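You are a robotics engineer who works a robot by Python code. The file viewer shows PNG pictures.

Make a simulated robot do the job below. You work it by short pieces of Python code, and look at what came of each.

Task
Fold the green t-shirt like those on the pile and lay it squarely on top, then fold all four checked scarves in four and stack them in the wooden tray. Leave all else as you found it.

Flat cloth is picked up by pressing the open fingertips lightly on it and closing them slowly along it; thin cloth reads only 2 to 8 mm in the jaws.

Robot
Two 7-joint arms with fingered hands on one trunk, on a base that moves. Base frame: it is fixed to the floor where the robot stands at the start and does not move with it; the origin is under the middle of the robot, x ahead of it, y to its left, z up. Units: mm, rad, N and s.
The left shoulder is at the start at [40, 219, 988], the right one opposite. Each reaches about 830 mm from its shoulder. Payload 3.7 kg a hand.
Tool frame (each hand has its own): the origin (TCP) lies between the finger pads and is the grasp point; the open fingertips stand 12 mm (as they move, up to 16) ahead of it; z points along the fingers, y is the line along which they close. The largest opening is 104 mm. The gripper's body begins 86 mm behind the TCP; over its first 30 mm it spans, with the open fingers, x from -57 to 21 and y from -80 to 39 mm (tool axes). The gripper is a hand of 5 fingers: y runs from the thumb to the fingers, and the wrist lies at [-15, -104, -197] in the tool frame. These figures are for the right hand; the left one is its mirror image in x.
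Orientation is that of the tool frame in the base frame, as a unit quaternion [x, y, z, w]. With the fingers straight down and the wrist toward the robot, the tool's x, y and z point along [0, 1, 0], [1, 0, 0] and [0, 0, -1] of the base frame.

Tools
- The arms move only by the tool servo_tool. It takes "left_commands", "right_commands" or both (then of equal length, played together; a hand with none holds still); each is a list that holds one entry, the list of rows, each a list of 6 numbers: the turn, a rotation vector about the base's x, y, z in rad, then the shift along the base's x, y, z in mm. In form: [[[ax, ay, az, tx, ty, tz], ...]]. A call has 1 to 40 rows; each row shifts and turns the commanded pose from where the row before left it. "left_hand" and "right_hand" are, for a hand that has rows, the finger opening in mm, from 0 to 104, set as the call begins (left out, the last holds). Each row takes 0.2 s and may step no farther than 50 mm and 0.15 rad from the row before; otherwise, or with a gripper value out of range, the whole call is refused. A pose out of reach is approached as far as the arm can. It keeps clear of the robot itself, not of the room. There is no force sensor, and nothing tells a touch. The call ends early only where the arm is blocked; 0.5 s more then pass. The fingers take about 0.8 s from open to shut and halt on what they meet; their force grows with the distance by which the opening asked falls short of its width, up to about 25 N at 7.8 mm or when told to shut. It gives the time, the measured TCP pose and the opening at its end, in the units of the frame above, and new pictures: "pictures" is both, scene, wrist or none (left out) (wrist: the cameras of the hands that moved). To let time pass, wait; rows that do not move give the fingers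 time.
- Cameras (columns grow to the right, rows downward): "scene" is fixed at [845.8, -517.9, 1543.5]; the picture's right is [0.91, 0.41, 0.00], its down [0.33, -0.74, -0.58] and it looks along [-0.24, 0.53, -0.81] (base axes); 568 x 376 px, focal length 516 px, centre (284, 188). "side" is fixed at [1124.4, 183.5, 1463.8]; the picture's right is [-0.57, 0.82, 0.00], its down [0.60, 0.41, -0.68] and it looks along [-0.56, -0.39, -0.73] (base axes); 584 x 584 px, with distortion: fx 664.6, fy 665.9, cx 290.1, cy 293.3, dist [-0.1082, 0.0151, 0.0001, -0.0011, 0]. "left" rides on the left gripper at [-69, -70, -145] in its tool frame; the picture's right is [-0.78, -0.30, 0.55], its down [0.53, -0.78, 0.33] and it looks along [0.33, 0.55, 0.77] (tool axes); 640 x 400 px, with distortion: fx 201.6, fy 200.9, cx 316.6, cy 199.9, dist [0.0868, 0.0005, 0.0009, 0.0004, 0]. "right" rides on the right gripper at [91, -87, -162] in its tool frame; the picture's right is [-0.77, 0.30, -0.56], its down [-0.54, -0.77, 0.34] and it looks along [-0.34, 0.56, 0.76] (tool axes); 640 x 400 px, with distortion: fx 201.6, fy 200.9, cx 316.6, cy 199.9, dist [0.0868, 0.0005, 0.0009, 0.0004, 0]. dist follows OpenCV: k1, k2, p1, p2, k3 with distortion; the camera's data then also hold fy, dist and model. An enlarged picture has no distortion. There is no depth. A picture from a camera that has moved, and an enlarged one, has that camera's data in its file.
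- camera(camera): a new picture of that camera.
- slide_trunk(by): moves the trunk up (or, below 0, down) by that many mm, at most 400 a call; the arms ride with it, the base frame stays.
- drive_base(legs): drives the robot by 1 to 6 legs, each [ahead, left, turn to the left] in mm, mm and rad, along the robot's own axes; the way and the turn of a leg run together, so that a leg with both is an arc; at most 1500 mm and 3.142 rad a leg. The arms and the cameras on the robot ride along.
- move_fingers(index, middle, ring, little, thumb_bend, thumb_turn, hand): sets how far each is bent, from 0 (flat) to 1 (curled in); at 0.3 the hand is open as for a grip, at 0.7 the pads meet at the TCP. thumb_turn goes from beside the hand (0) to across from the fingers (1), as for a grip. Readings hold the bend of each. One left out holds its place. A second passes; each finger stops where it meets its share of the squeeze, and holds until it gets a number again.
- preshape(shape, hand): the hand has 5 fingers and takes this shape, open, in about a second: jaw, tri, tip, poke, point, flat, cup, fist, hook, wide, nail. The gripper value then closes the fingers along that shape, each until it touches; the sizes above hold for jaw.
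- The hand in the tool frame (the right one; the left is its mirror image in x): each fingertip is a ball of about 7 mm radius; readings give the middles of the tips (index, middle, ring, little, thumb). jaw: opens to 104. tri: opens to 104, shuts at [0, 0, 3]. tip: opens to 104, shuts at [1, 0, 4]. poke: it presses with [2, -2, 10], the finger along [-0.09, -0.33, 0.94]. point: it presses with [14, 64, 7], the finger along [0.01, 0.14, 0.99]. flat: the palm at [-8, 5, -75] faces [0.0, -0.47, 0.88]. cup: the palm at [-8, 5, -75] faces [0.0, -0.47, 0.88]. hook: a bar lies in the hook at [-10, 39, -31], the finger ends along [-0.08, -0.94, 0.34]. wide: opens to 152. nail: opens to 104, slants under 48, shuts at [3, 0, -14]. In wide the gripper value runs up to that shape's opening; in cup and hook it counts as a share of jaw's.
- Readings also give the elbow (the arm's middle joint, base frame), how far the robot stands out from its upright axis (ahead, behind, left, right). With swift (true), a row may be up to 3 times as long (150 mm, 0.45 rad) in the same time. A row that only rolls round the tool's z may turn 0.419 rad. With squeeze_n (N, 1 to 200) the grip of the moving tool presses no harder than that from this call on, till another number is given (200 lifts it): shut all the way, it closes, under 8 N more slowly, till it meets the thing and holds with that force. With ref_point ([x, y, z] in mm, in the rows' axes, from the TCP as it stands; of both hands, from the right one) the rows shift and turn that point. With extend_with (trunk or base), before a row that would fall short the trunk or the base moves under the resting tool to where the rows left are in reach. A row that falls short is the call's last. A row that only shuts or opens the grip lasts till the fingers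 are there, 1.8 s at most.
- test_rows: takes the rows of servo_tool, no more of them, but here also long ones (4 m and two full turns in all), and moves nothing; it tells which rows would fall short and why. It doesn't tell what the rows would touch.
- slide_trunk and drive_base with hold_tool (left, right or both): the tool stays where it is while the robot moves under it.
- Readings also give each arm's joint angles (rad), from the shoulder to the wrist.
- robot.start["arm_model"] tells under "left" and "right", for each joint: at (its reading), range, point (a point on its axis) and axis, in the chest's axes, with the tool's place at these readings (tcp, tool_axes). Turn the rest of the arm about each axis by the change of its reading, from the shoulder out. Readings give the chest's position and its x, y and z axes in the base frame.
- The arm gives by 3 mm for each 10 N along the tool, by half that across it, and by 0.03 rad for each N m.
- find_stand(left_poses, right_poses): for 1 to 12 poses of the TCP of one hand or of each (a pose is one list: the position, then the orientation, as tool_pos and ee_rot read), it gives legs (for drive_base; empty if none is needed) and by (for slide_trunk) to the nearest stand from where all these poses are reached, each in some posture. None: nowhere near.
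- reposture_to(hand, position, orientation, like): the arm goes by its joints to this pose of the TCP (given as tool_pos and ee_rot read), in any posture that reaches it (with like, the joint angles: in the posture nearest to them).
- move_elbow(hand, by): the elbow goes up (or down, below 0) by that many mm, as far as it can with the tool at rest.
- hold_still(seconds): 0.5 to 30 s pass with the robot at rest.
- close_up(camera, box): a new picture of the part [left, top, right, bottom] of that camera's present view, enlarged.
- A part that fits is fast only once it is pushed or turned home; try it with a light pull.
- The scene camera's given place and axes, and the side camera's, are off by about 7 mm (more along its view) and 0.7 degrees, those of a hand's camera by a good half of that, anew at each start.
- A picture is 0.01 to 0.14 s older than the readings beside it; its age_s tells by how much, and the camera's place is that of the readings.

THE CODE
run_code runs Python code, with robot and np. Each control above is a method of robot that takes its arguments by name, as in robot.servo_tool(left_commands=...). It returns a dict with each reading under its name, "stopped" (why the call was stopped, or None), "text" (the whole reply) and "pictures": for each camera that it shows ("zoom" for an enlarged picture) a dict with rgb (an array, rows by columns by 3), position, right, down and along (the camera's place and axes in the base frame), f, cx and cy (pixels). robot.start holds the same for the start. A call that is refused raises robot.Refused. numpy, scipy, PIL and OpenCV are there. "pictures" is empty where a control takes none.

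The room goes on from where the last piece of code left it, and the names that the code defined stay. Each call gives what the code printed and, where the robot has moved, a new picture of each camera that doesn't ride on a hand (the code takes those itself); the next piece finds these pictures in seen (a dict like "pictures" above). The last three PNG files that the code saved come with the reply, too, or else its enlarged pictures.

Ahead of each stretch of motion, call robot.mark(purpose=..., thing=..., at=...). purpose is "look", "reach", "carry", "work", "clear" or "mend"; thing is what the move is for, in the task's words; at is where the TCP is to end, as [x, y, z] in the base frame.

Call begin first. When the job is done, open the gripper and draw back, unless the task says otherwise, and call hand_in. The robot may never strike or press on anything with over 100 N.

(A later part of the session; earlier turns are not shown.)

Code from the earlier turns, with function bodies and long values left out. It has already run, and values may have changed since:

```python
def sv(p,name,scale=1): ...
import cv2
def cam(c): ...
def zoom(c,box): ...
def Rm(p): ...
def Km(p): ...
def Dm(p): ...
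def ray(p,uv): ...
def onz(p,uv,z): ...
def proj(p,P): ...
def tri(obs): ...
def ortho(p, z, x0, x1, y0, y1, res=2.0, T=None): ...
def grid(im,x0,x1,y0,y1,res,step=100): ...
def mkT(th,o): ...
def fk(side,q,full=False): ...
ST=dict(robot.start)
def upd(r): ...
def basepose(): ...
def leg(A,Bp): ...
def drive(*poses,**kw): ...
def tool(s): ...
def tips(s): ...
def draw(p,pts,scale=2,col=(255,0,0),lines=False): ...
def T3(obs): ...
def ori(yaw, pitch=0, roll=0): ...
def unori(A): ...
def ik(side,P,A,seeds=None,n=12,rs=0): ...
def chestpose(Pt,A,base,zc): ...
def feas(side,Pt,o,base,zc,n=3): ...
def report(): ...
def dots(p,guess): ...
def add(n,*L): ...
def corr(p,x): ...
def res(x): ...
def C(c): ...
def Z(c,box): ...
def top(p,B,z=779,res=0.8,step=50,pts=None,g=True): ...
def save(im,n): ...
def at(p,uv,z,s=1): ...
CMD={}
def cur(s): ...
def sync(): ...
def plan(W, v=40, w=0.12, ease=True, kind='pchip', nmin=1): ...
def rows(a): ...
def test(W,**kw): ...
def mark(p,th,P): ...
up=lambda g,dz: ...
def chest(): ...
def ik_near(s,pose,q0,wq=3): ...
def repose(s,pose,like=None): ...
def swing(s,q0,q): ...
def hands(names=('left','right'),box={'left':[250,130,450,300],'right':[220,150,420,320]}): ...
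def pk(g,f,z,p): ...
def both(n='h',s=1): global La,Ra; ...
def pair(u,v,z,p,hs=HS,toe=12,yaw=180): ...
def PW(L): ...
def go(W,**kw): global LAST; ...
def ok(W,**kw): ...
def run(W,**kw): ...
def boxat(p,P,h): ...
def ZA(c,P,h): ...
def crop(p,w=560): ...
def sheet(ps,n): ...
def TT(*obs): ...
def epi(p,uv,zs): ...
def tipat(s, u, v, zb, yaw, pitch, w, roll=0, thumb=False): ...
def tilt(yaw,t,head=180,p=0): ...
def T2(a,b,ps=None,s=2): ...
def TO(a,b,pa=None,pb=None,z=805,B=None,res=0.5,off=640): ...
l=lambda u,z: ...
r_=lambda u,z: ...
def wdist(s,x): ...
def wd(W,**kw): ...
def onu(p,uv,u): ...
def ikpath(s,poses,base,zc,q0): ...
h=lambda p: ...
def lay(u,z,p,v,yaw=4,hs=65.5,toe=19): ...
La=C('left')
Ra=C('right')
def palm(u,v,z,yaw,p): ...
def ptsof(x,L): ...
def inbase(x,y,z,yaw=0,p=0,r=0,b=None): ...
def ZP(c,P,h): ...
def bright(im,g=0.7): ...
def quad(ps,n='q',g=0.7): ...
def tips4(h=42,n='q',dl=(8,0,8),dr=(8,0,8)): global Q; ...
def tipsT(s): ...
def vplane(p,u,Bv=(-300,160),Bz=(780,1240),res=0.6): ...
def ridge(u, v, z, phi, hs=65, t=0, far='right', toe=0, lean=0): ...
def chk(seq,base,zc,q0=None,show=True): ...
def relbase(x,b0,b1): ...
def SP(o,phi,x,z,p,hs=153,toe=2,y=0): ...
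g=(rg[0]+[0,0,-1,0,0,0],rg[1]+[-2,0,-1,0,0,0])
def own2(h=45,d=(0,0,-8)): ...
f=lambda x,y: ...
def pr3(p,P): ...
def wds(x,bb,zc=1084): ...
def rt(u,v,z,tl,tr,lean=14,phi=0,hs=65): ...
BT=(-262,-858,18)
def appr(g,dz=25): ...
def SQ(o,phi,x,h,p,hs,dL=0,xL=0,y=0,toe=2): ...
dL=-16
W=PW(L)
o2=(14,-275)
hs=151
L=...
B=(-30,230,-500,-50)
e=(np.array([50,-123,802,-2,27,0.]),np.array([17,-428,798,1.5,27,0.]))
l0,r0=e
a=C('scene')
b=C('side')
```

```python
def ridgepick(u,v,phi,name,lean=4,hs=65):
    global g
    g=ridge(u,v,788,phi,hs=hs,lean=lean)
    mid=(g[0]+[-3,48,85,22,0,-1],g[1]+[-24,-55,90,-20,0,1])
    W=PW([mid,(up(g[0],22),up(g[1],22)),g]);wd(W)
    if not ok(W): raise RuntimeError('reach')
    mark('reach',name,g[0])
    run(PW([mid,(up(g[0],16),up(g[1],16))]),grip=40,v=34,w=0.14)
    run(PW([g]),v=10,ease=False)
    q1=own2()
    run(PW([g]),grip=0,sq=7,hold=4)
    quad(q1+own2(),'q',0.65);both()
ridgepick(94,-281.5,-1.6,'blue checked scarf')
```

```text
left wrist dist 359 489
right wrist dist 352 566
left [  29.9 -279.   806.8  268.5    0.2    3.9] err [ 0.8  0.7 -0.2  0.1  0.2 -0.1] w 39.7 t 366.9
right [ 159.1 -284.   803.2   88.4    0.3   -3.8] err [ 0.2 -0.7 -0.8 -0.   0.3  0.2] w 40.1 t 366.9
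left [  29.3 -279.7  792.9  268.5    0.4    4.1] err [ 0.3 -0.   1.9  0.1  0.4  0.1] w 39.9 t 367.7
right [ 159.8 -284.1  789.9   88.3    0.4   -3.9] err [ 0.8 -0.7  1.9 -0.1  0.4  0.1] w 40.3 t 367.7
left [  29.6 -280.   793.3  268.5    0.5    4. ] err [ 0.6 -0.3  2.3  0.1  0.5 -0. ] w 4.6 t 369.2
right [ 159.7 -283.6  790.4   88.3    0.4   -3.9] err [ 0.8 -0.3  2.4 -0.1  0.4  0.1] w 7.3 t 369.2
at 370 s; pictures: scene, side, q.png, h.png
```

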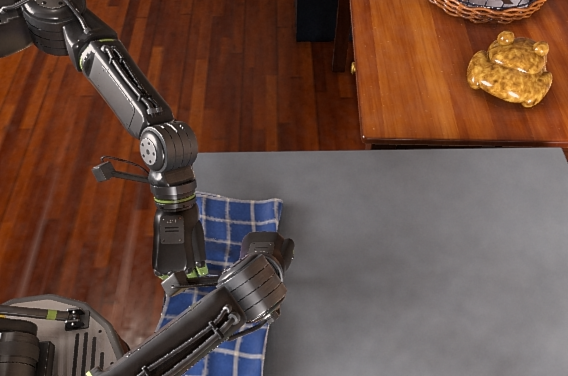

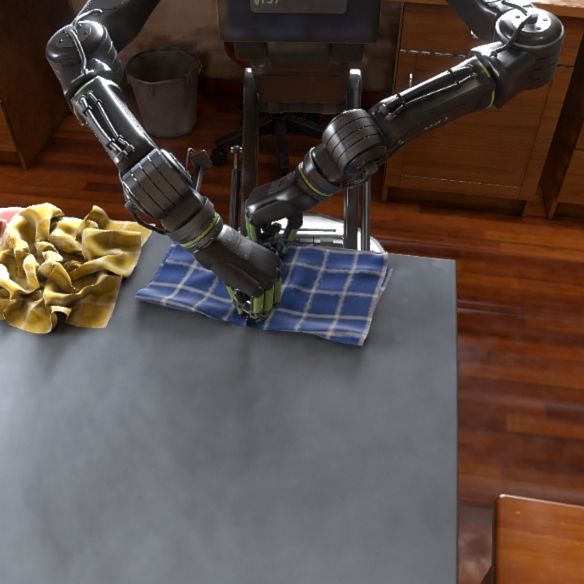

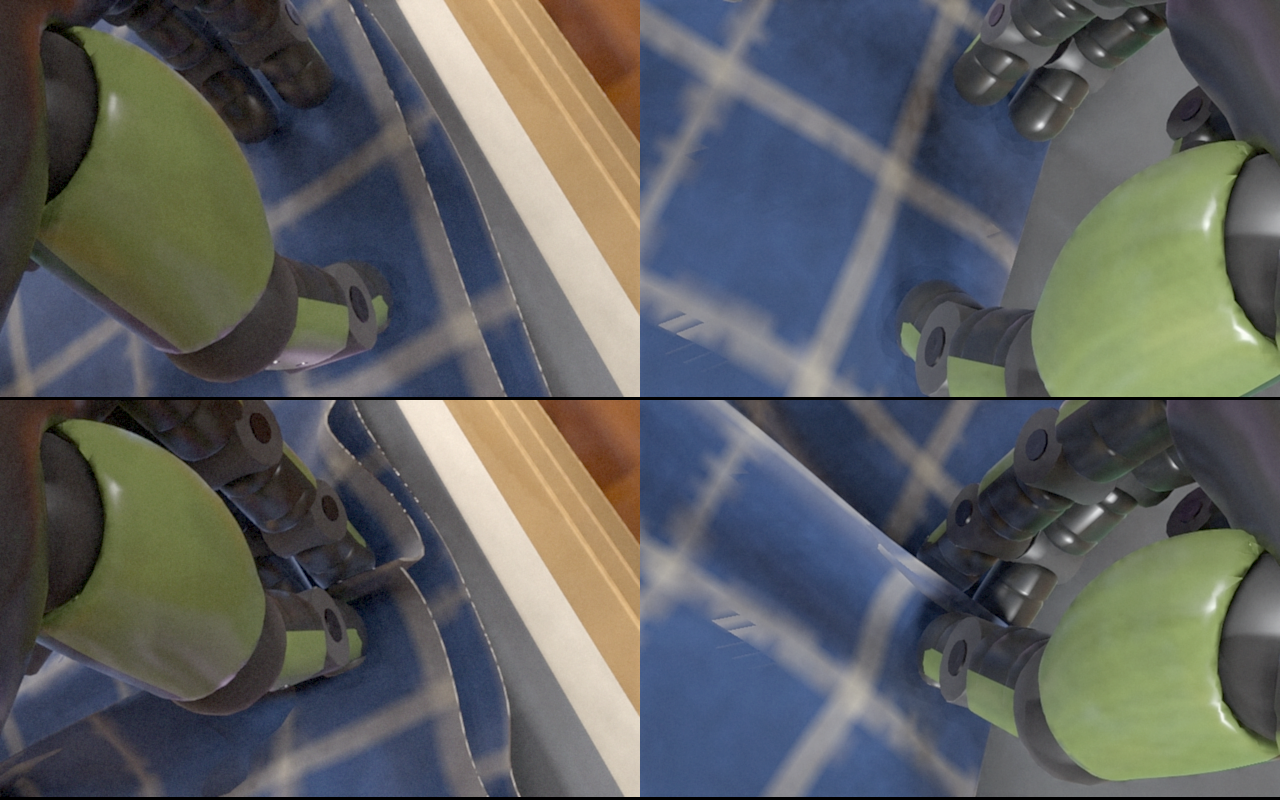

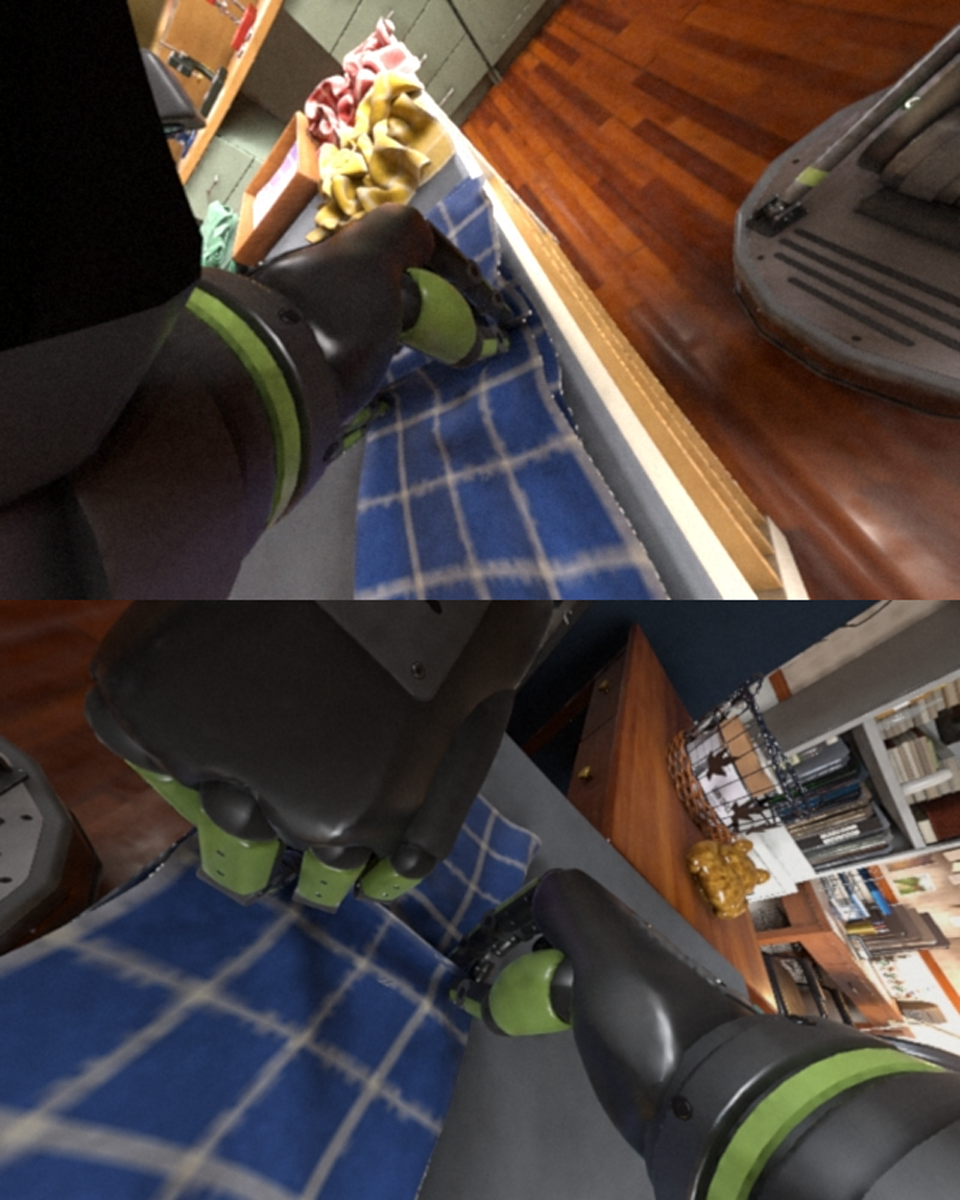

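```python
report()
pl=cur('left')[:3];pr=cur('right')[:3]
Q=[ZA('left',pl+[-18,0,-10],26),ZA('left',pl+[-15,10,-12],70),ZA('right',pr+[0,0,-5],30),ZA('right',pl+[-10,-50,-12],70)];quad(Q,'q',0.55)
a=ZA('scene',(90,-170,785),70);b=ZA('side',(90,-280,785),150);sheet([a,b],'a')
print(ST['left_fingertips'],ST['right_fingertips'])
```

```text
left [  29.6 -280.   793.3] [268.5   0.5   4. ] w 4.6 q [1.44, 0.39, -1.69, 1.43, 1.92, -0.87, -0.9] elbow [-158.   43. 1046.]
right [ 159.7 -283.6  790.4] [88.3  0.4 -3.9] w 7.3 q [1.33, 0.31, -1.41, 0.92, 1.83, -1.03, -0.99] elbow [ -74. -570. 1016.]
base [-449.5 -313.6    7.5] chest z 1086.8 t 369.2
a offsets [  0 568]
[[-8.2, 6.8, 4.1], [8.7, 4.6, 4.1], [24.8, -6.7, -54.5], [37.5, -7.8, -61.8], [0.1, -14.0, 2.2]] [[9.3, 11.6, 3.8], [-8.2, 6.7, 4.1], [-25.9, -7.3, -56.3], [-36.9, -8.8, -62.2], [-0.2, -14.6, 3.3]]
at 370 s; pictures: q.png, a.png
```

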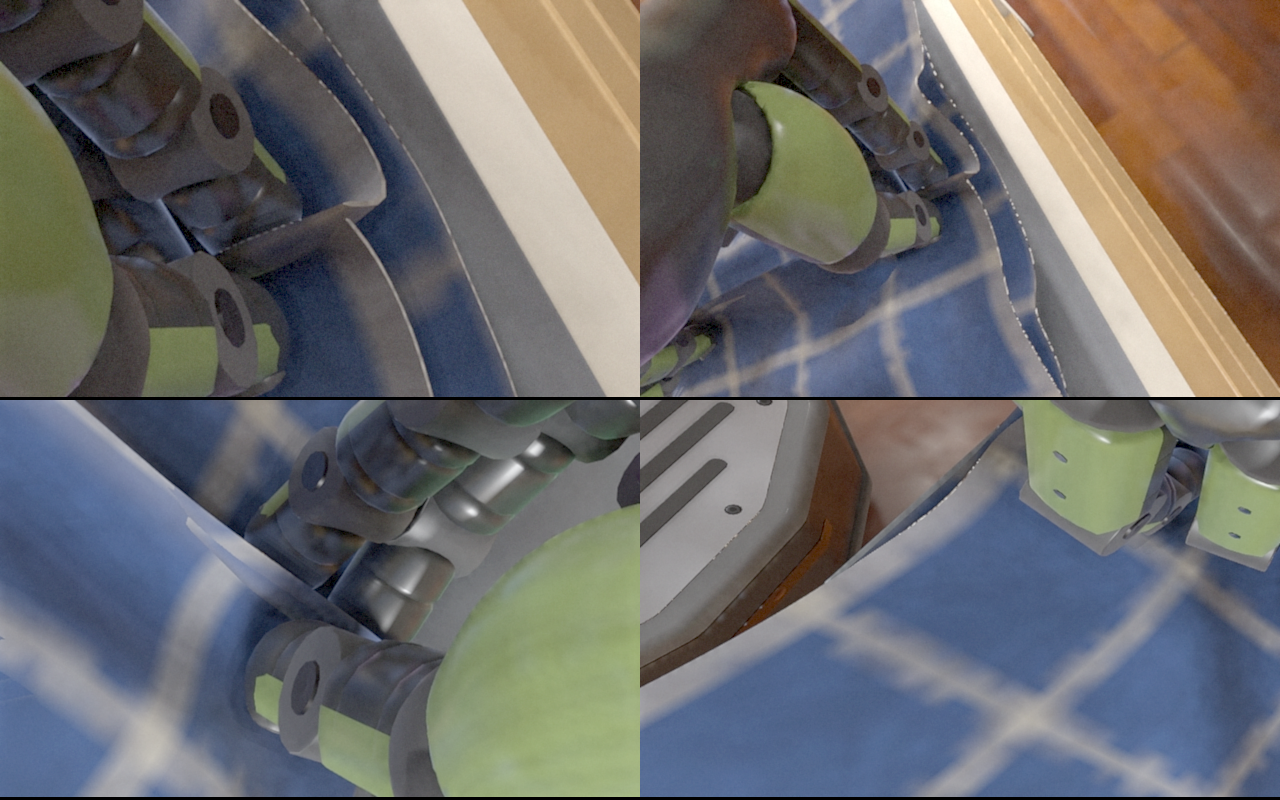

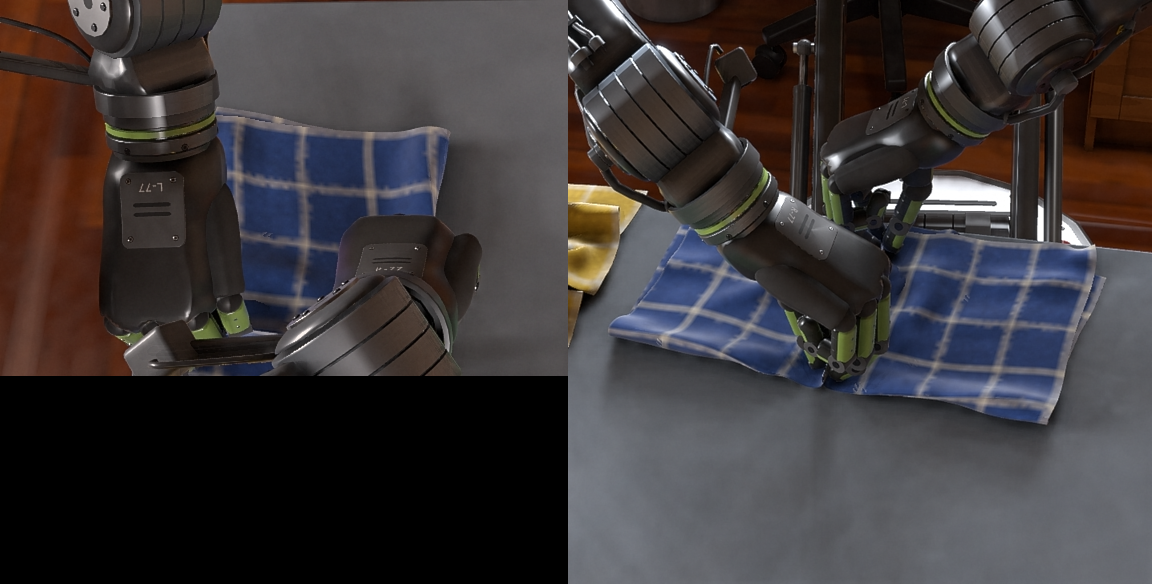

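```python
mark('work','blue checked scarf',up(g[0],220))
run(PW([(up(g[0],50),up(g[1],50))]),grip=0,sq=10,v=16)
pl=cur('left')[:3];pr=cur('right')[:3]
Q=[ZA('left',pl+[-18,0,-30],45),ZA('left',pl+[-15,10,-35],100),ZA('right',pr+[0,0,-10],40),ZA('right',pl+[0,-50,-45],110)];quad(Q,'q',0.55)
a=ZA('scene',(90,-200,785),90);b=ZA('side',(90,-280,800),150);sheet([a,b],'a')
```

```text
left [  28.9 -279.6  841.   268.4    0.2    3.9] err [-0.1  0.1  0.  -0.   0.2 -0.1] w 0.0 t 372.1
right [ 159.5 -283.6  837.5   88.4    0.3   -3.8] err [ 0.6 -0.3 -0.5 -0.   0.3  0.2] w 0.0 t 372.1
a offsets [  0 568]
at 372 s; pictures: scene, side, q.png, a.png
```

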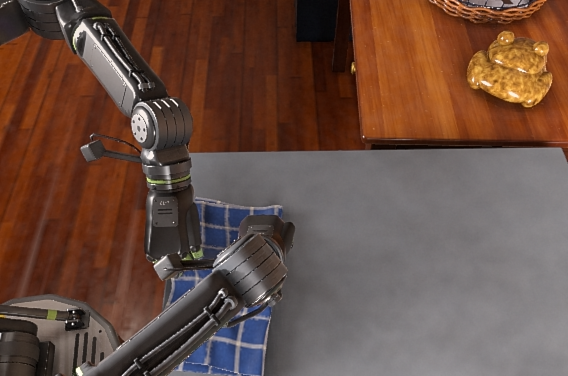

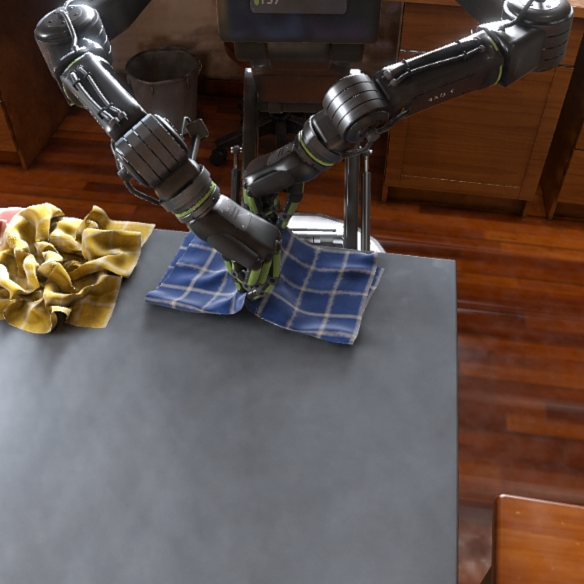

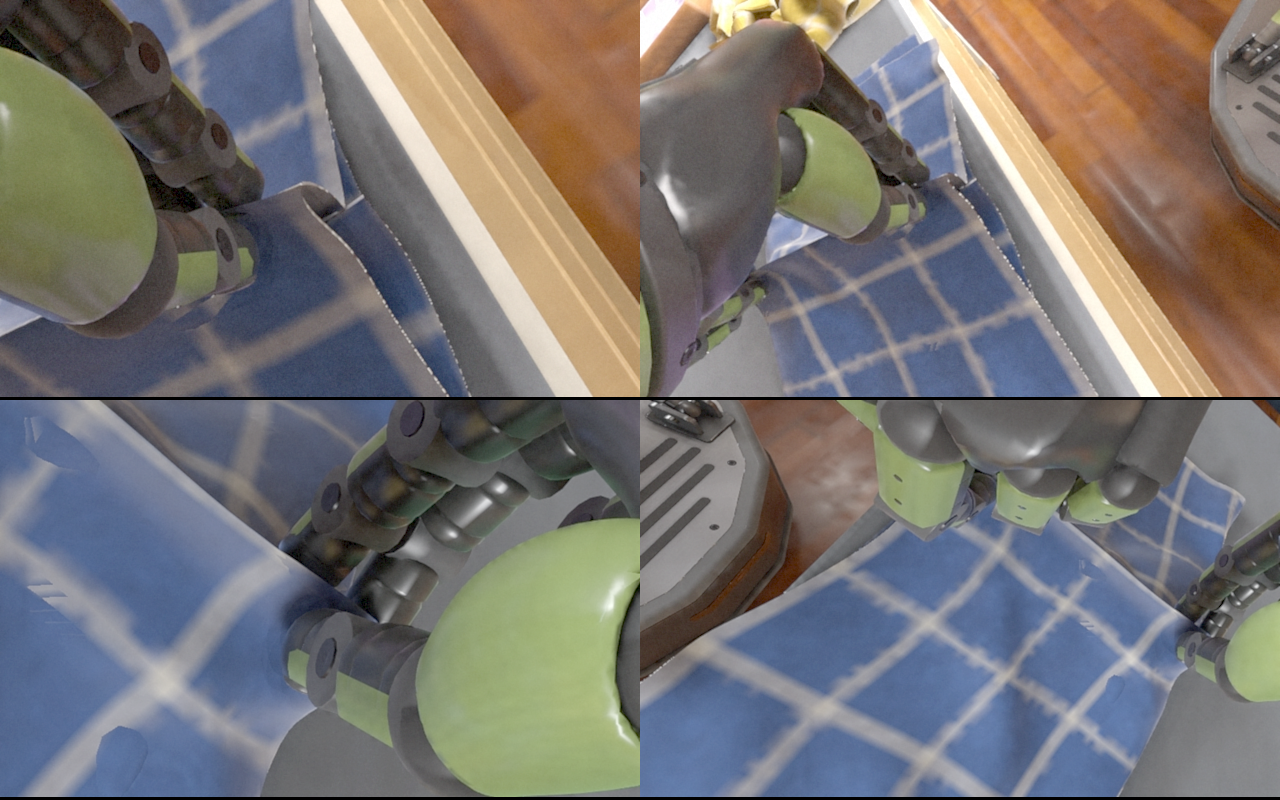

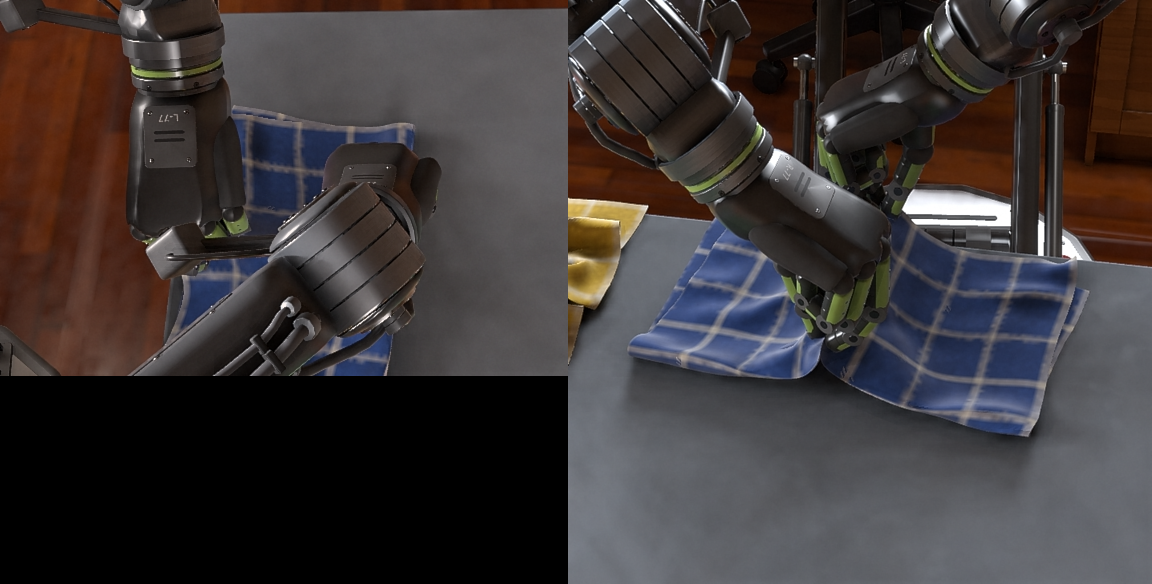

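```python
b0=basepose();T0=rt(350,-668,1005,14,21)
cp=[relbase(x,BT,b0) for x in T0];print(cp)
h1=ridge(98,-281,935,-2,hs=65,lean=5)
h2=[(np.array(h1[i])+cp[i])/2+[0,0,28,0,0,0] for i in(0,1)]
W=PW([h1,h2,cp]);wd(W)
mark('work','blue checked scarf',cp[0])
run(W,v=26)
both();a=ZA('scene',(180,-220,920),110);b=ZA('side',(180,-220,920),170);sheet([a,b],'a')
```

```text
[array([ 123. , -226.3, 1008. , -100.5,  -14. ,   14. ]), array([ 250.8, -249.9, 1005. ,   79.5,   21. ,  -14. ])]
left wrist dist 477 559
right wrist dist 555 584
left [ 122.9 -225.9 1008.1  259.4  -13.9   13.9] err [-0.1  0.3  0.1 -0.1  0.1 -0.1] w 0.0 t 374.9
right [ 251.2 -251.4 1004.1   79.5   20.8  -13.8] err [ 0.4 -1.4 -0.9 -0.1 -0.2  0.2] w 0.0 t 374.9
a offsets [  0 568]
at 376 s; pictures: scene, side, h.png, a.png
```

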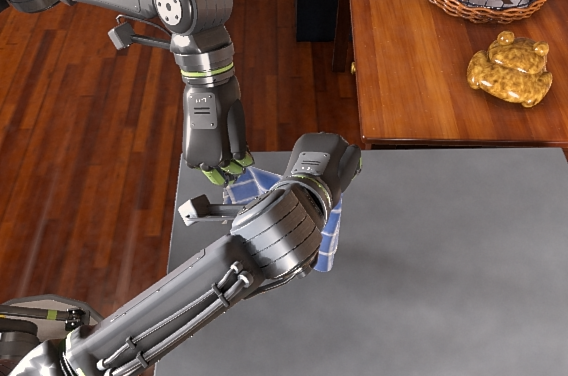

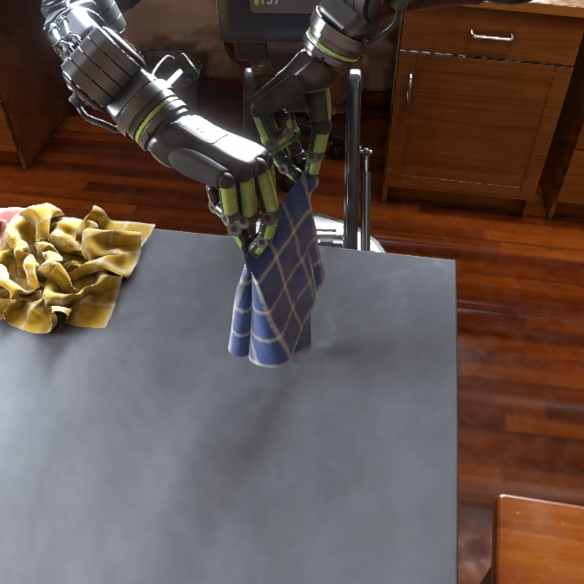

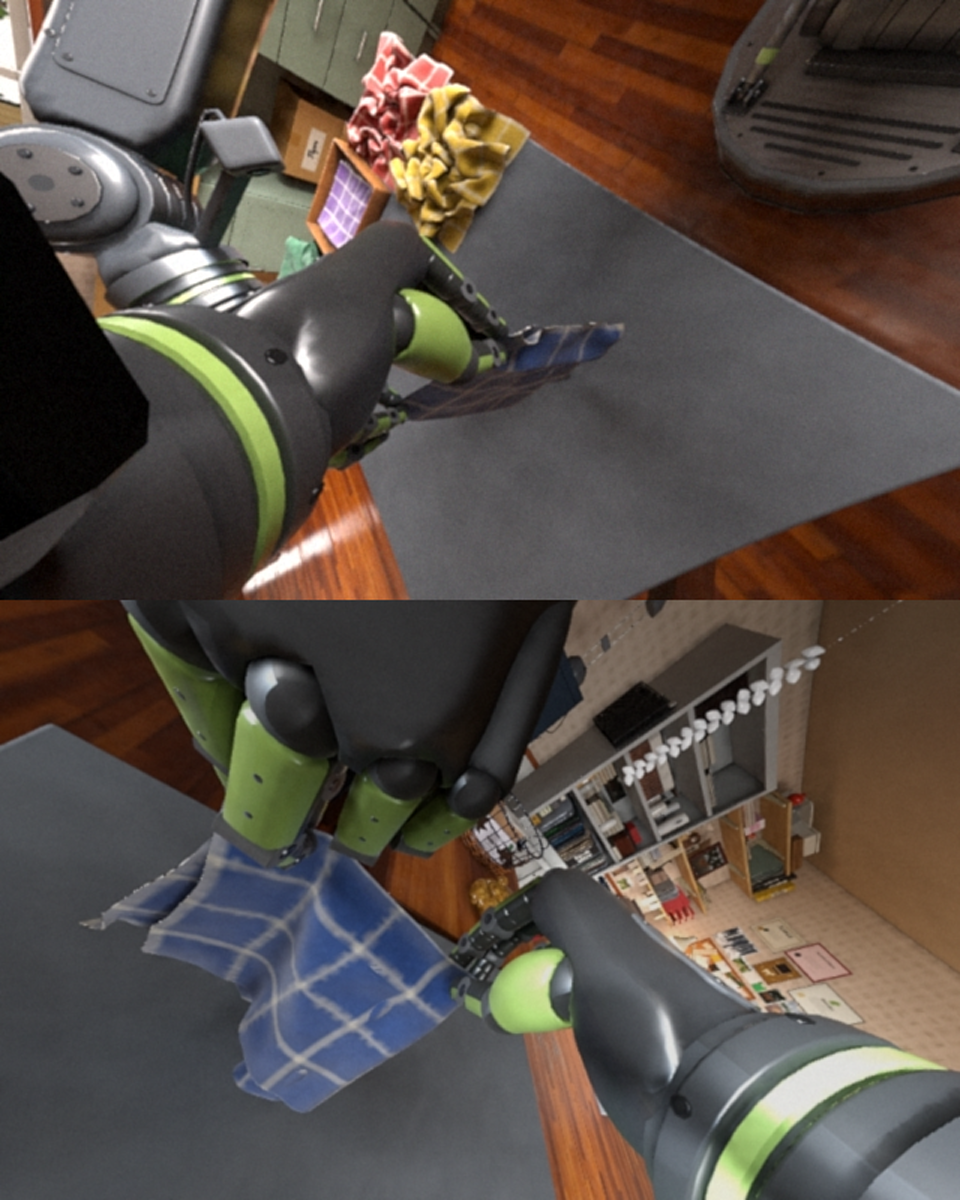

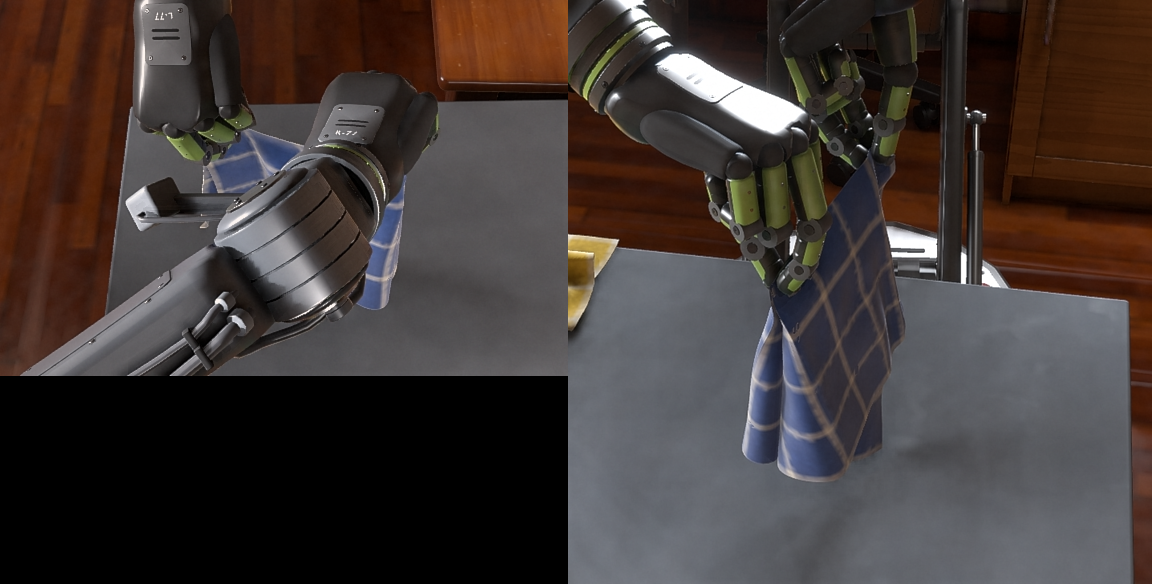

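```python
Pc=(185,-235,880)
zs_=ZA('side',Pc,95);zc_=ZA('scene',Pc,80);zl_=ZA('left',Pc,75);zr_=ZA('right',Pc,105)
save(bright(cv2.resize(zs_['rgb'].astype(np.uint8),None,fx=1.6,fy=1.6,interpolation=cv2.INTER_CUBIC),0.7),'s')
quad([zl_,zr_],'q',0.65)
```

```text
at 376 s; pictures: s.png, q.png
```

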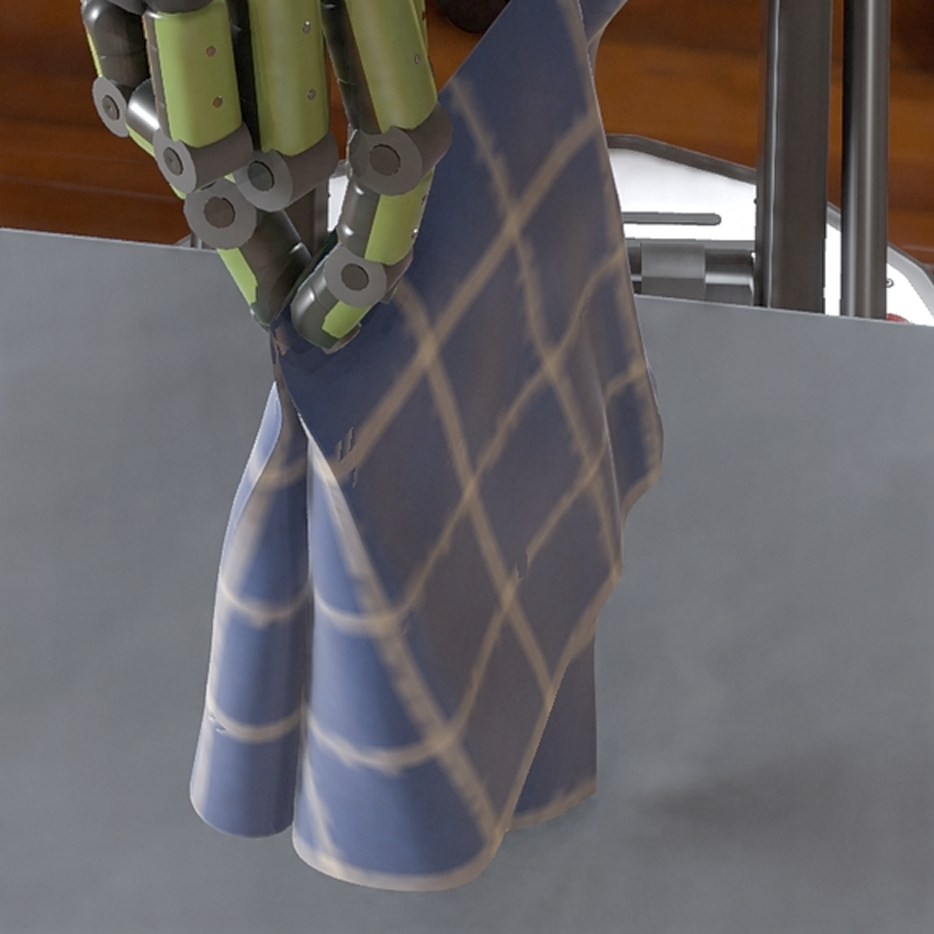

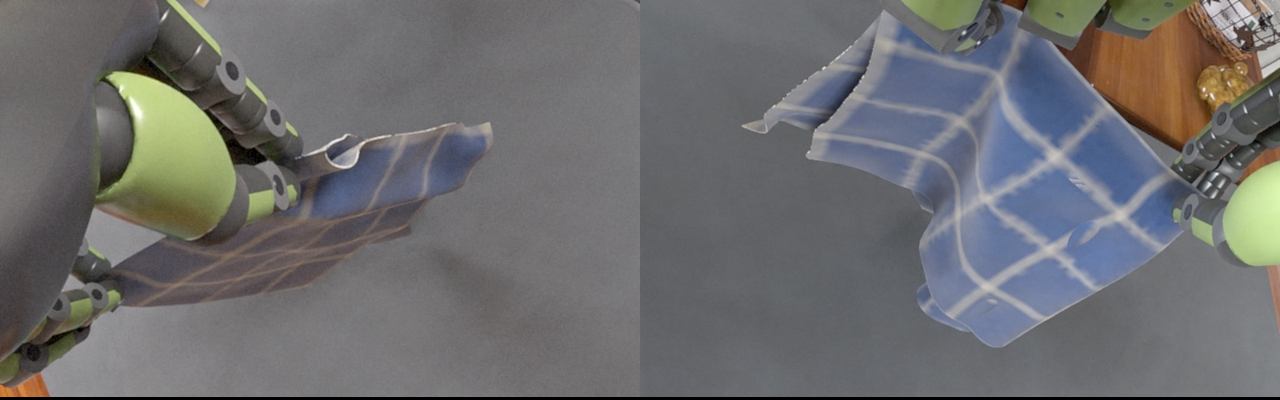

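```python
print(TT((zl_,(490,125)),(zr_,(102,125))),cur('left')[:3])
seq=[rt(135,-160,1000,14,21,lean=12,phi=-4),rt(108,-122,975,14,21,lean=10),rt(105,-128,948,14,21,lean=8),rt(105,-180,912,13,20,lean=6),rt(105,-243,858,12,19,lean=5),rt(105,-288,812,12,18,lean=4)]
W=PW(seq);wd(W,v=24)
mark('mend','blue checked scarf',seq[-1][0])
run(W,v=24)
both();a=C('scene');b=C('side');B=(-30,230,-400,-50)
zb=ZA('side',(100,-220,790),120);za=ZA('scene',(100,-200,790),80);sheet([za,zb],'a')
save(np.hstack([top(zb,B,z=782,res=0.5),bright(top(La,B,z=782,res=0.5))]),'o')
```

```text
(array([  94.8, -206.4,  835.8]), [0.8, 0.8]) [ 122.9 -225.9 1008.1]
left wrist dist 472 558
right wrist dist 566 586
left [  40.6 -288.2  815.2  269.8  -11.9    4.2] err [ 0.6 -0.2  0.2 -0.2  0.1  0.2] w 0.0 t 380.9
right [ 170.9 -288.6  811.4   90.    18.4   -4.3] err [ 0.9 -0.6 -0.6 -0.   0.4 -0.3] w 0.0 t 380.9
a offsets [  0 568]
at 381 s; pictures: scene, side, h.png, a.png, o.png
```

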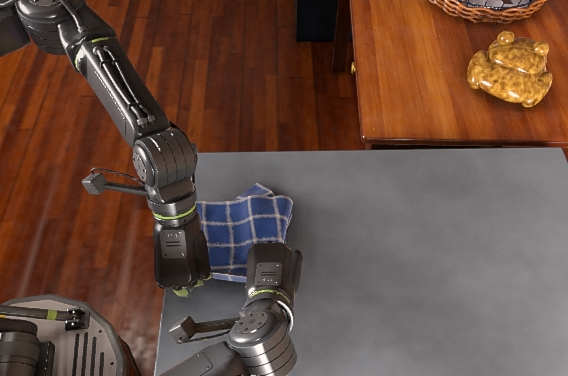

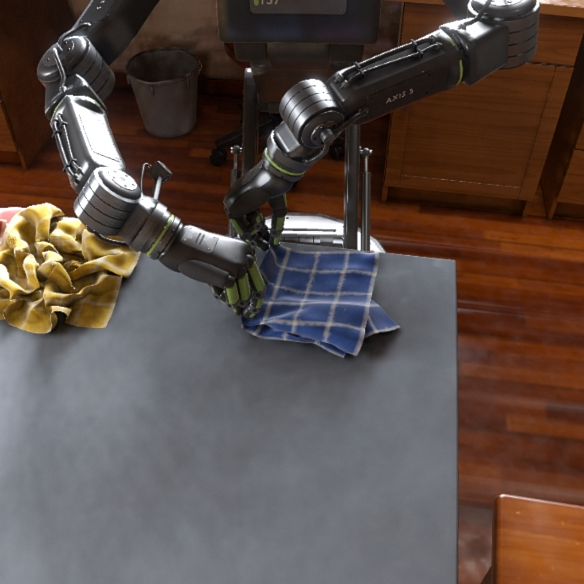

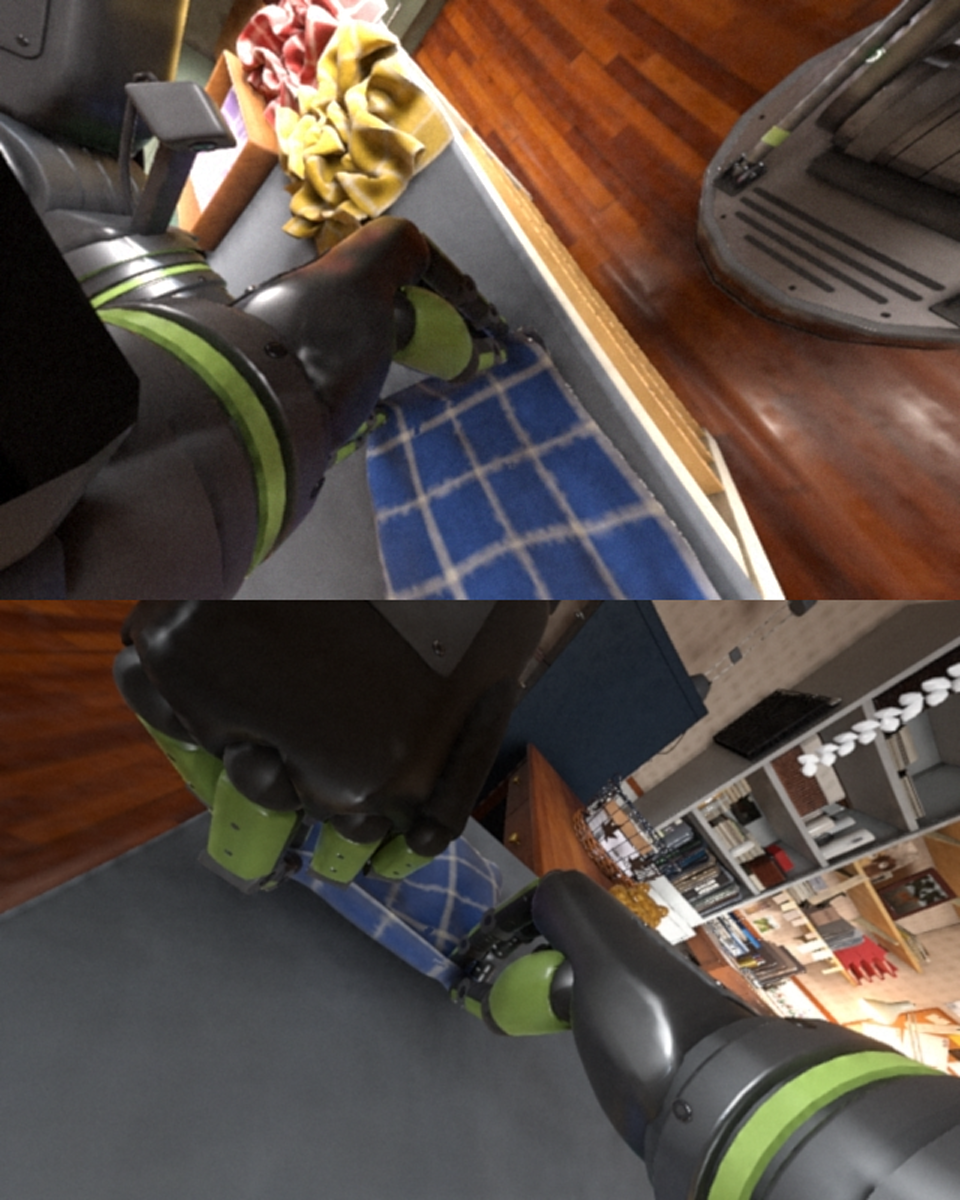

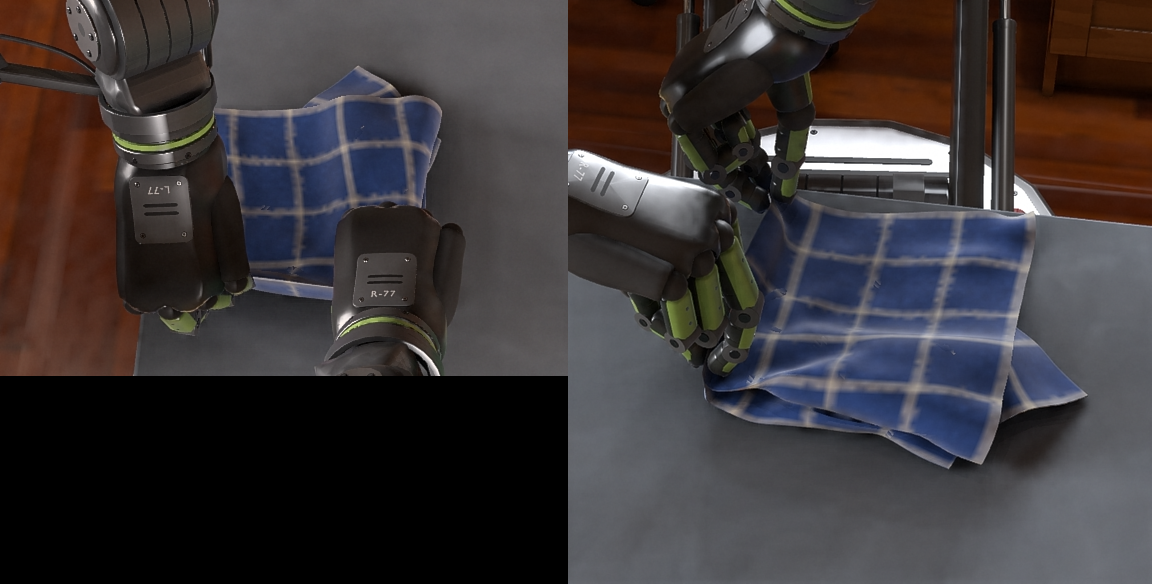

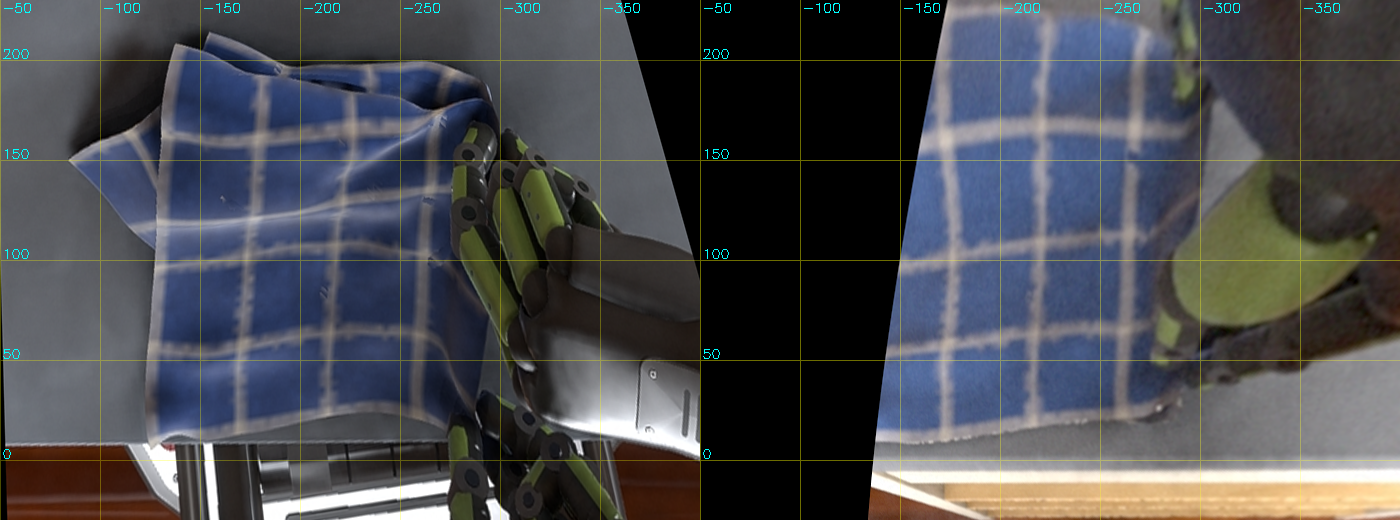

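```python
l0,r0=CMD['left'].copy(),CMD['right'].copy()
mark('mend','blue checked scarf',(28,-146,830))
run({'left':[l0+[0,-6,4,0,0,0]],'right':[r0+[0,-6,5,0,0,0]]},grip=30,hold=2,v=8,ease=False)
run({'left':[l0+[-1,-4,42,0,2,0],np.array([30,-215,872,-90,-4,2]),np.array([27,-146,832,-90,0,2])],
     'right':[r0+[0,-12,45,0,0,0],np.array([110,-430,925,55,10,-2]),np.array([35,-520,965,18,6,0])]},v=36,w=0.14)
zl=ZA('left',(30,-140,785),60);zr=ZA('right',(60,-200,785),60);quad([zl,zr],'q',0.6)
B=(-30,130,-260,-70);zb=ZA('side',(60,-160,790),90)
save(np.hstack([bright(top(zl,B,z=781,res=0.3,step=25)),bright(top(zr,B,z=781,res=0.3,step=25))]),'o')
```

```text
left [  39.8 -293.9  818.9  269.8  -11.9    4.2] err [-0.2  0.1 -0.1 -0.2  0.1  0.2] w 31.5 t 382.0
right [ 170.6 -294.4  817.4   90.    18.4   -4.3] err [ 0.6 -0.4  0.4 -0.   0.4 -0.3] w 30.2 t 382.0
left [  27.4 -145.5  831.4  269.9   -0.     1.9] err [ 0.4  0.5 -0.6 -0.1 -0.  -0.1] w 31.9 t 384.9
right [  35.9 -520.9  965.7   18.1    6.1    0.3] err [ 0.9 -0.9  0.7  0.1  0.1  0.3] w 31.1 t 384.9
at 385 s; pictures: scene, side, q.png, o.png
```

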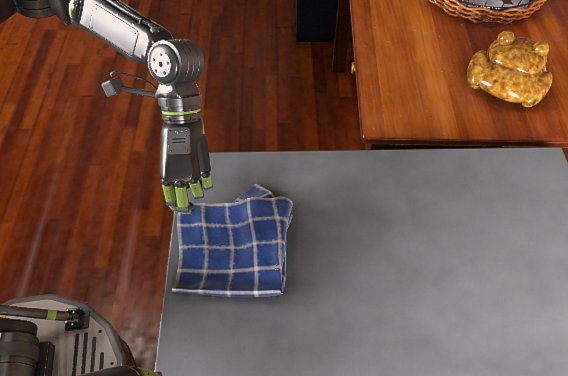

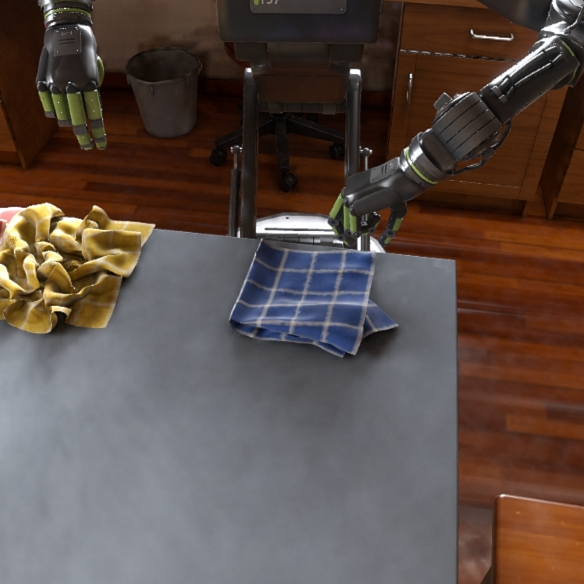

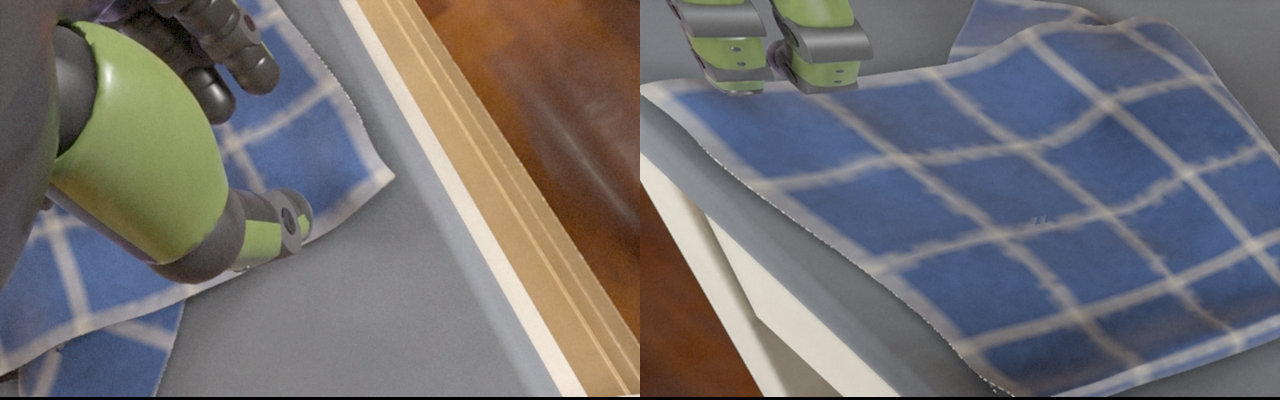

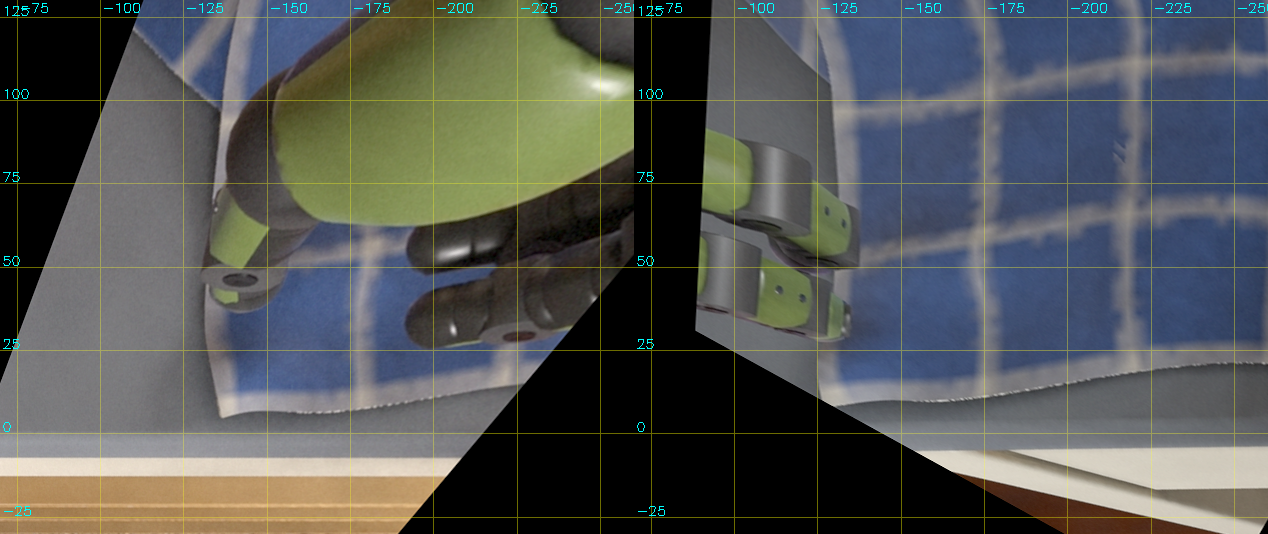

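```python
k=np.array([23,-143,791,-90,0,1.])
mark('mend','blue checked scarf',k)
run({'left':[up(k,12),k]},v=16,ease=False)
run({'left':[k]},grip=0,sq=7,hold=4)
run({'left':[k+[0,-4,20,0,0,0],k+[2,-28,62,0,0,0]]},grip=0,sq=10,v=16)
zl=ZA('left',(30,-160,810),70);zr=ZA('right',(50,-200,800),60);quad([zl,zr],'q',0.6)
za=ZA('scene',(70,-180,790),70);zb=ZA('side',(70,-180,800),110);sheet([za,zb],'a')
```

```text
left [  23.  -143.5  792.6  269.8   -0.     1.1] err [ 0.  -0.5  1.6 -0.2 -0.   0.1] w 32.1 t 386.0
left [  23.6 -143.8  793.5  269.8   -0.1    1.3] err [ 0.6 -0.8  2.5 -0.2 -0.1  0.3] w 0.0 t 387.7
left [  24.9 -171.2  853.4  269.9    0.1    1.1] err [-0.1 -0.2  0.4 -0.1  0.1  0.1] w 0.0 t 390.8
a offsets [  0 568]
at 395 s; pictures: scene, side, q.png, a.png
```

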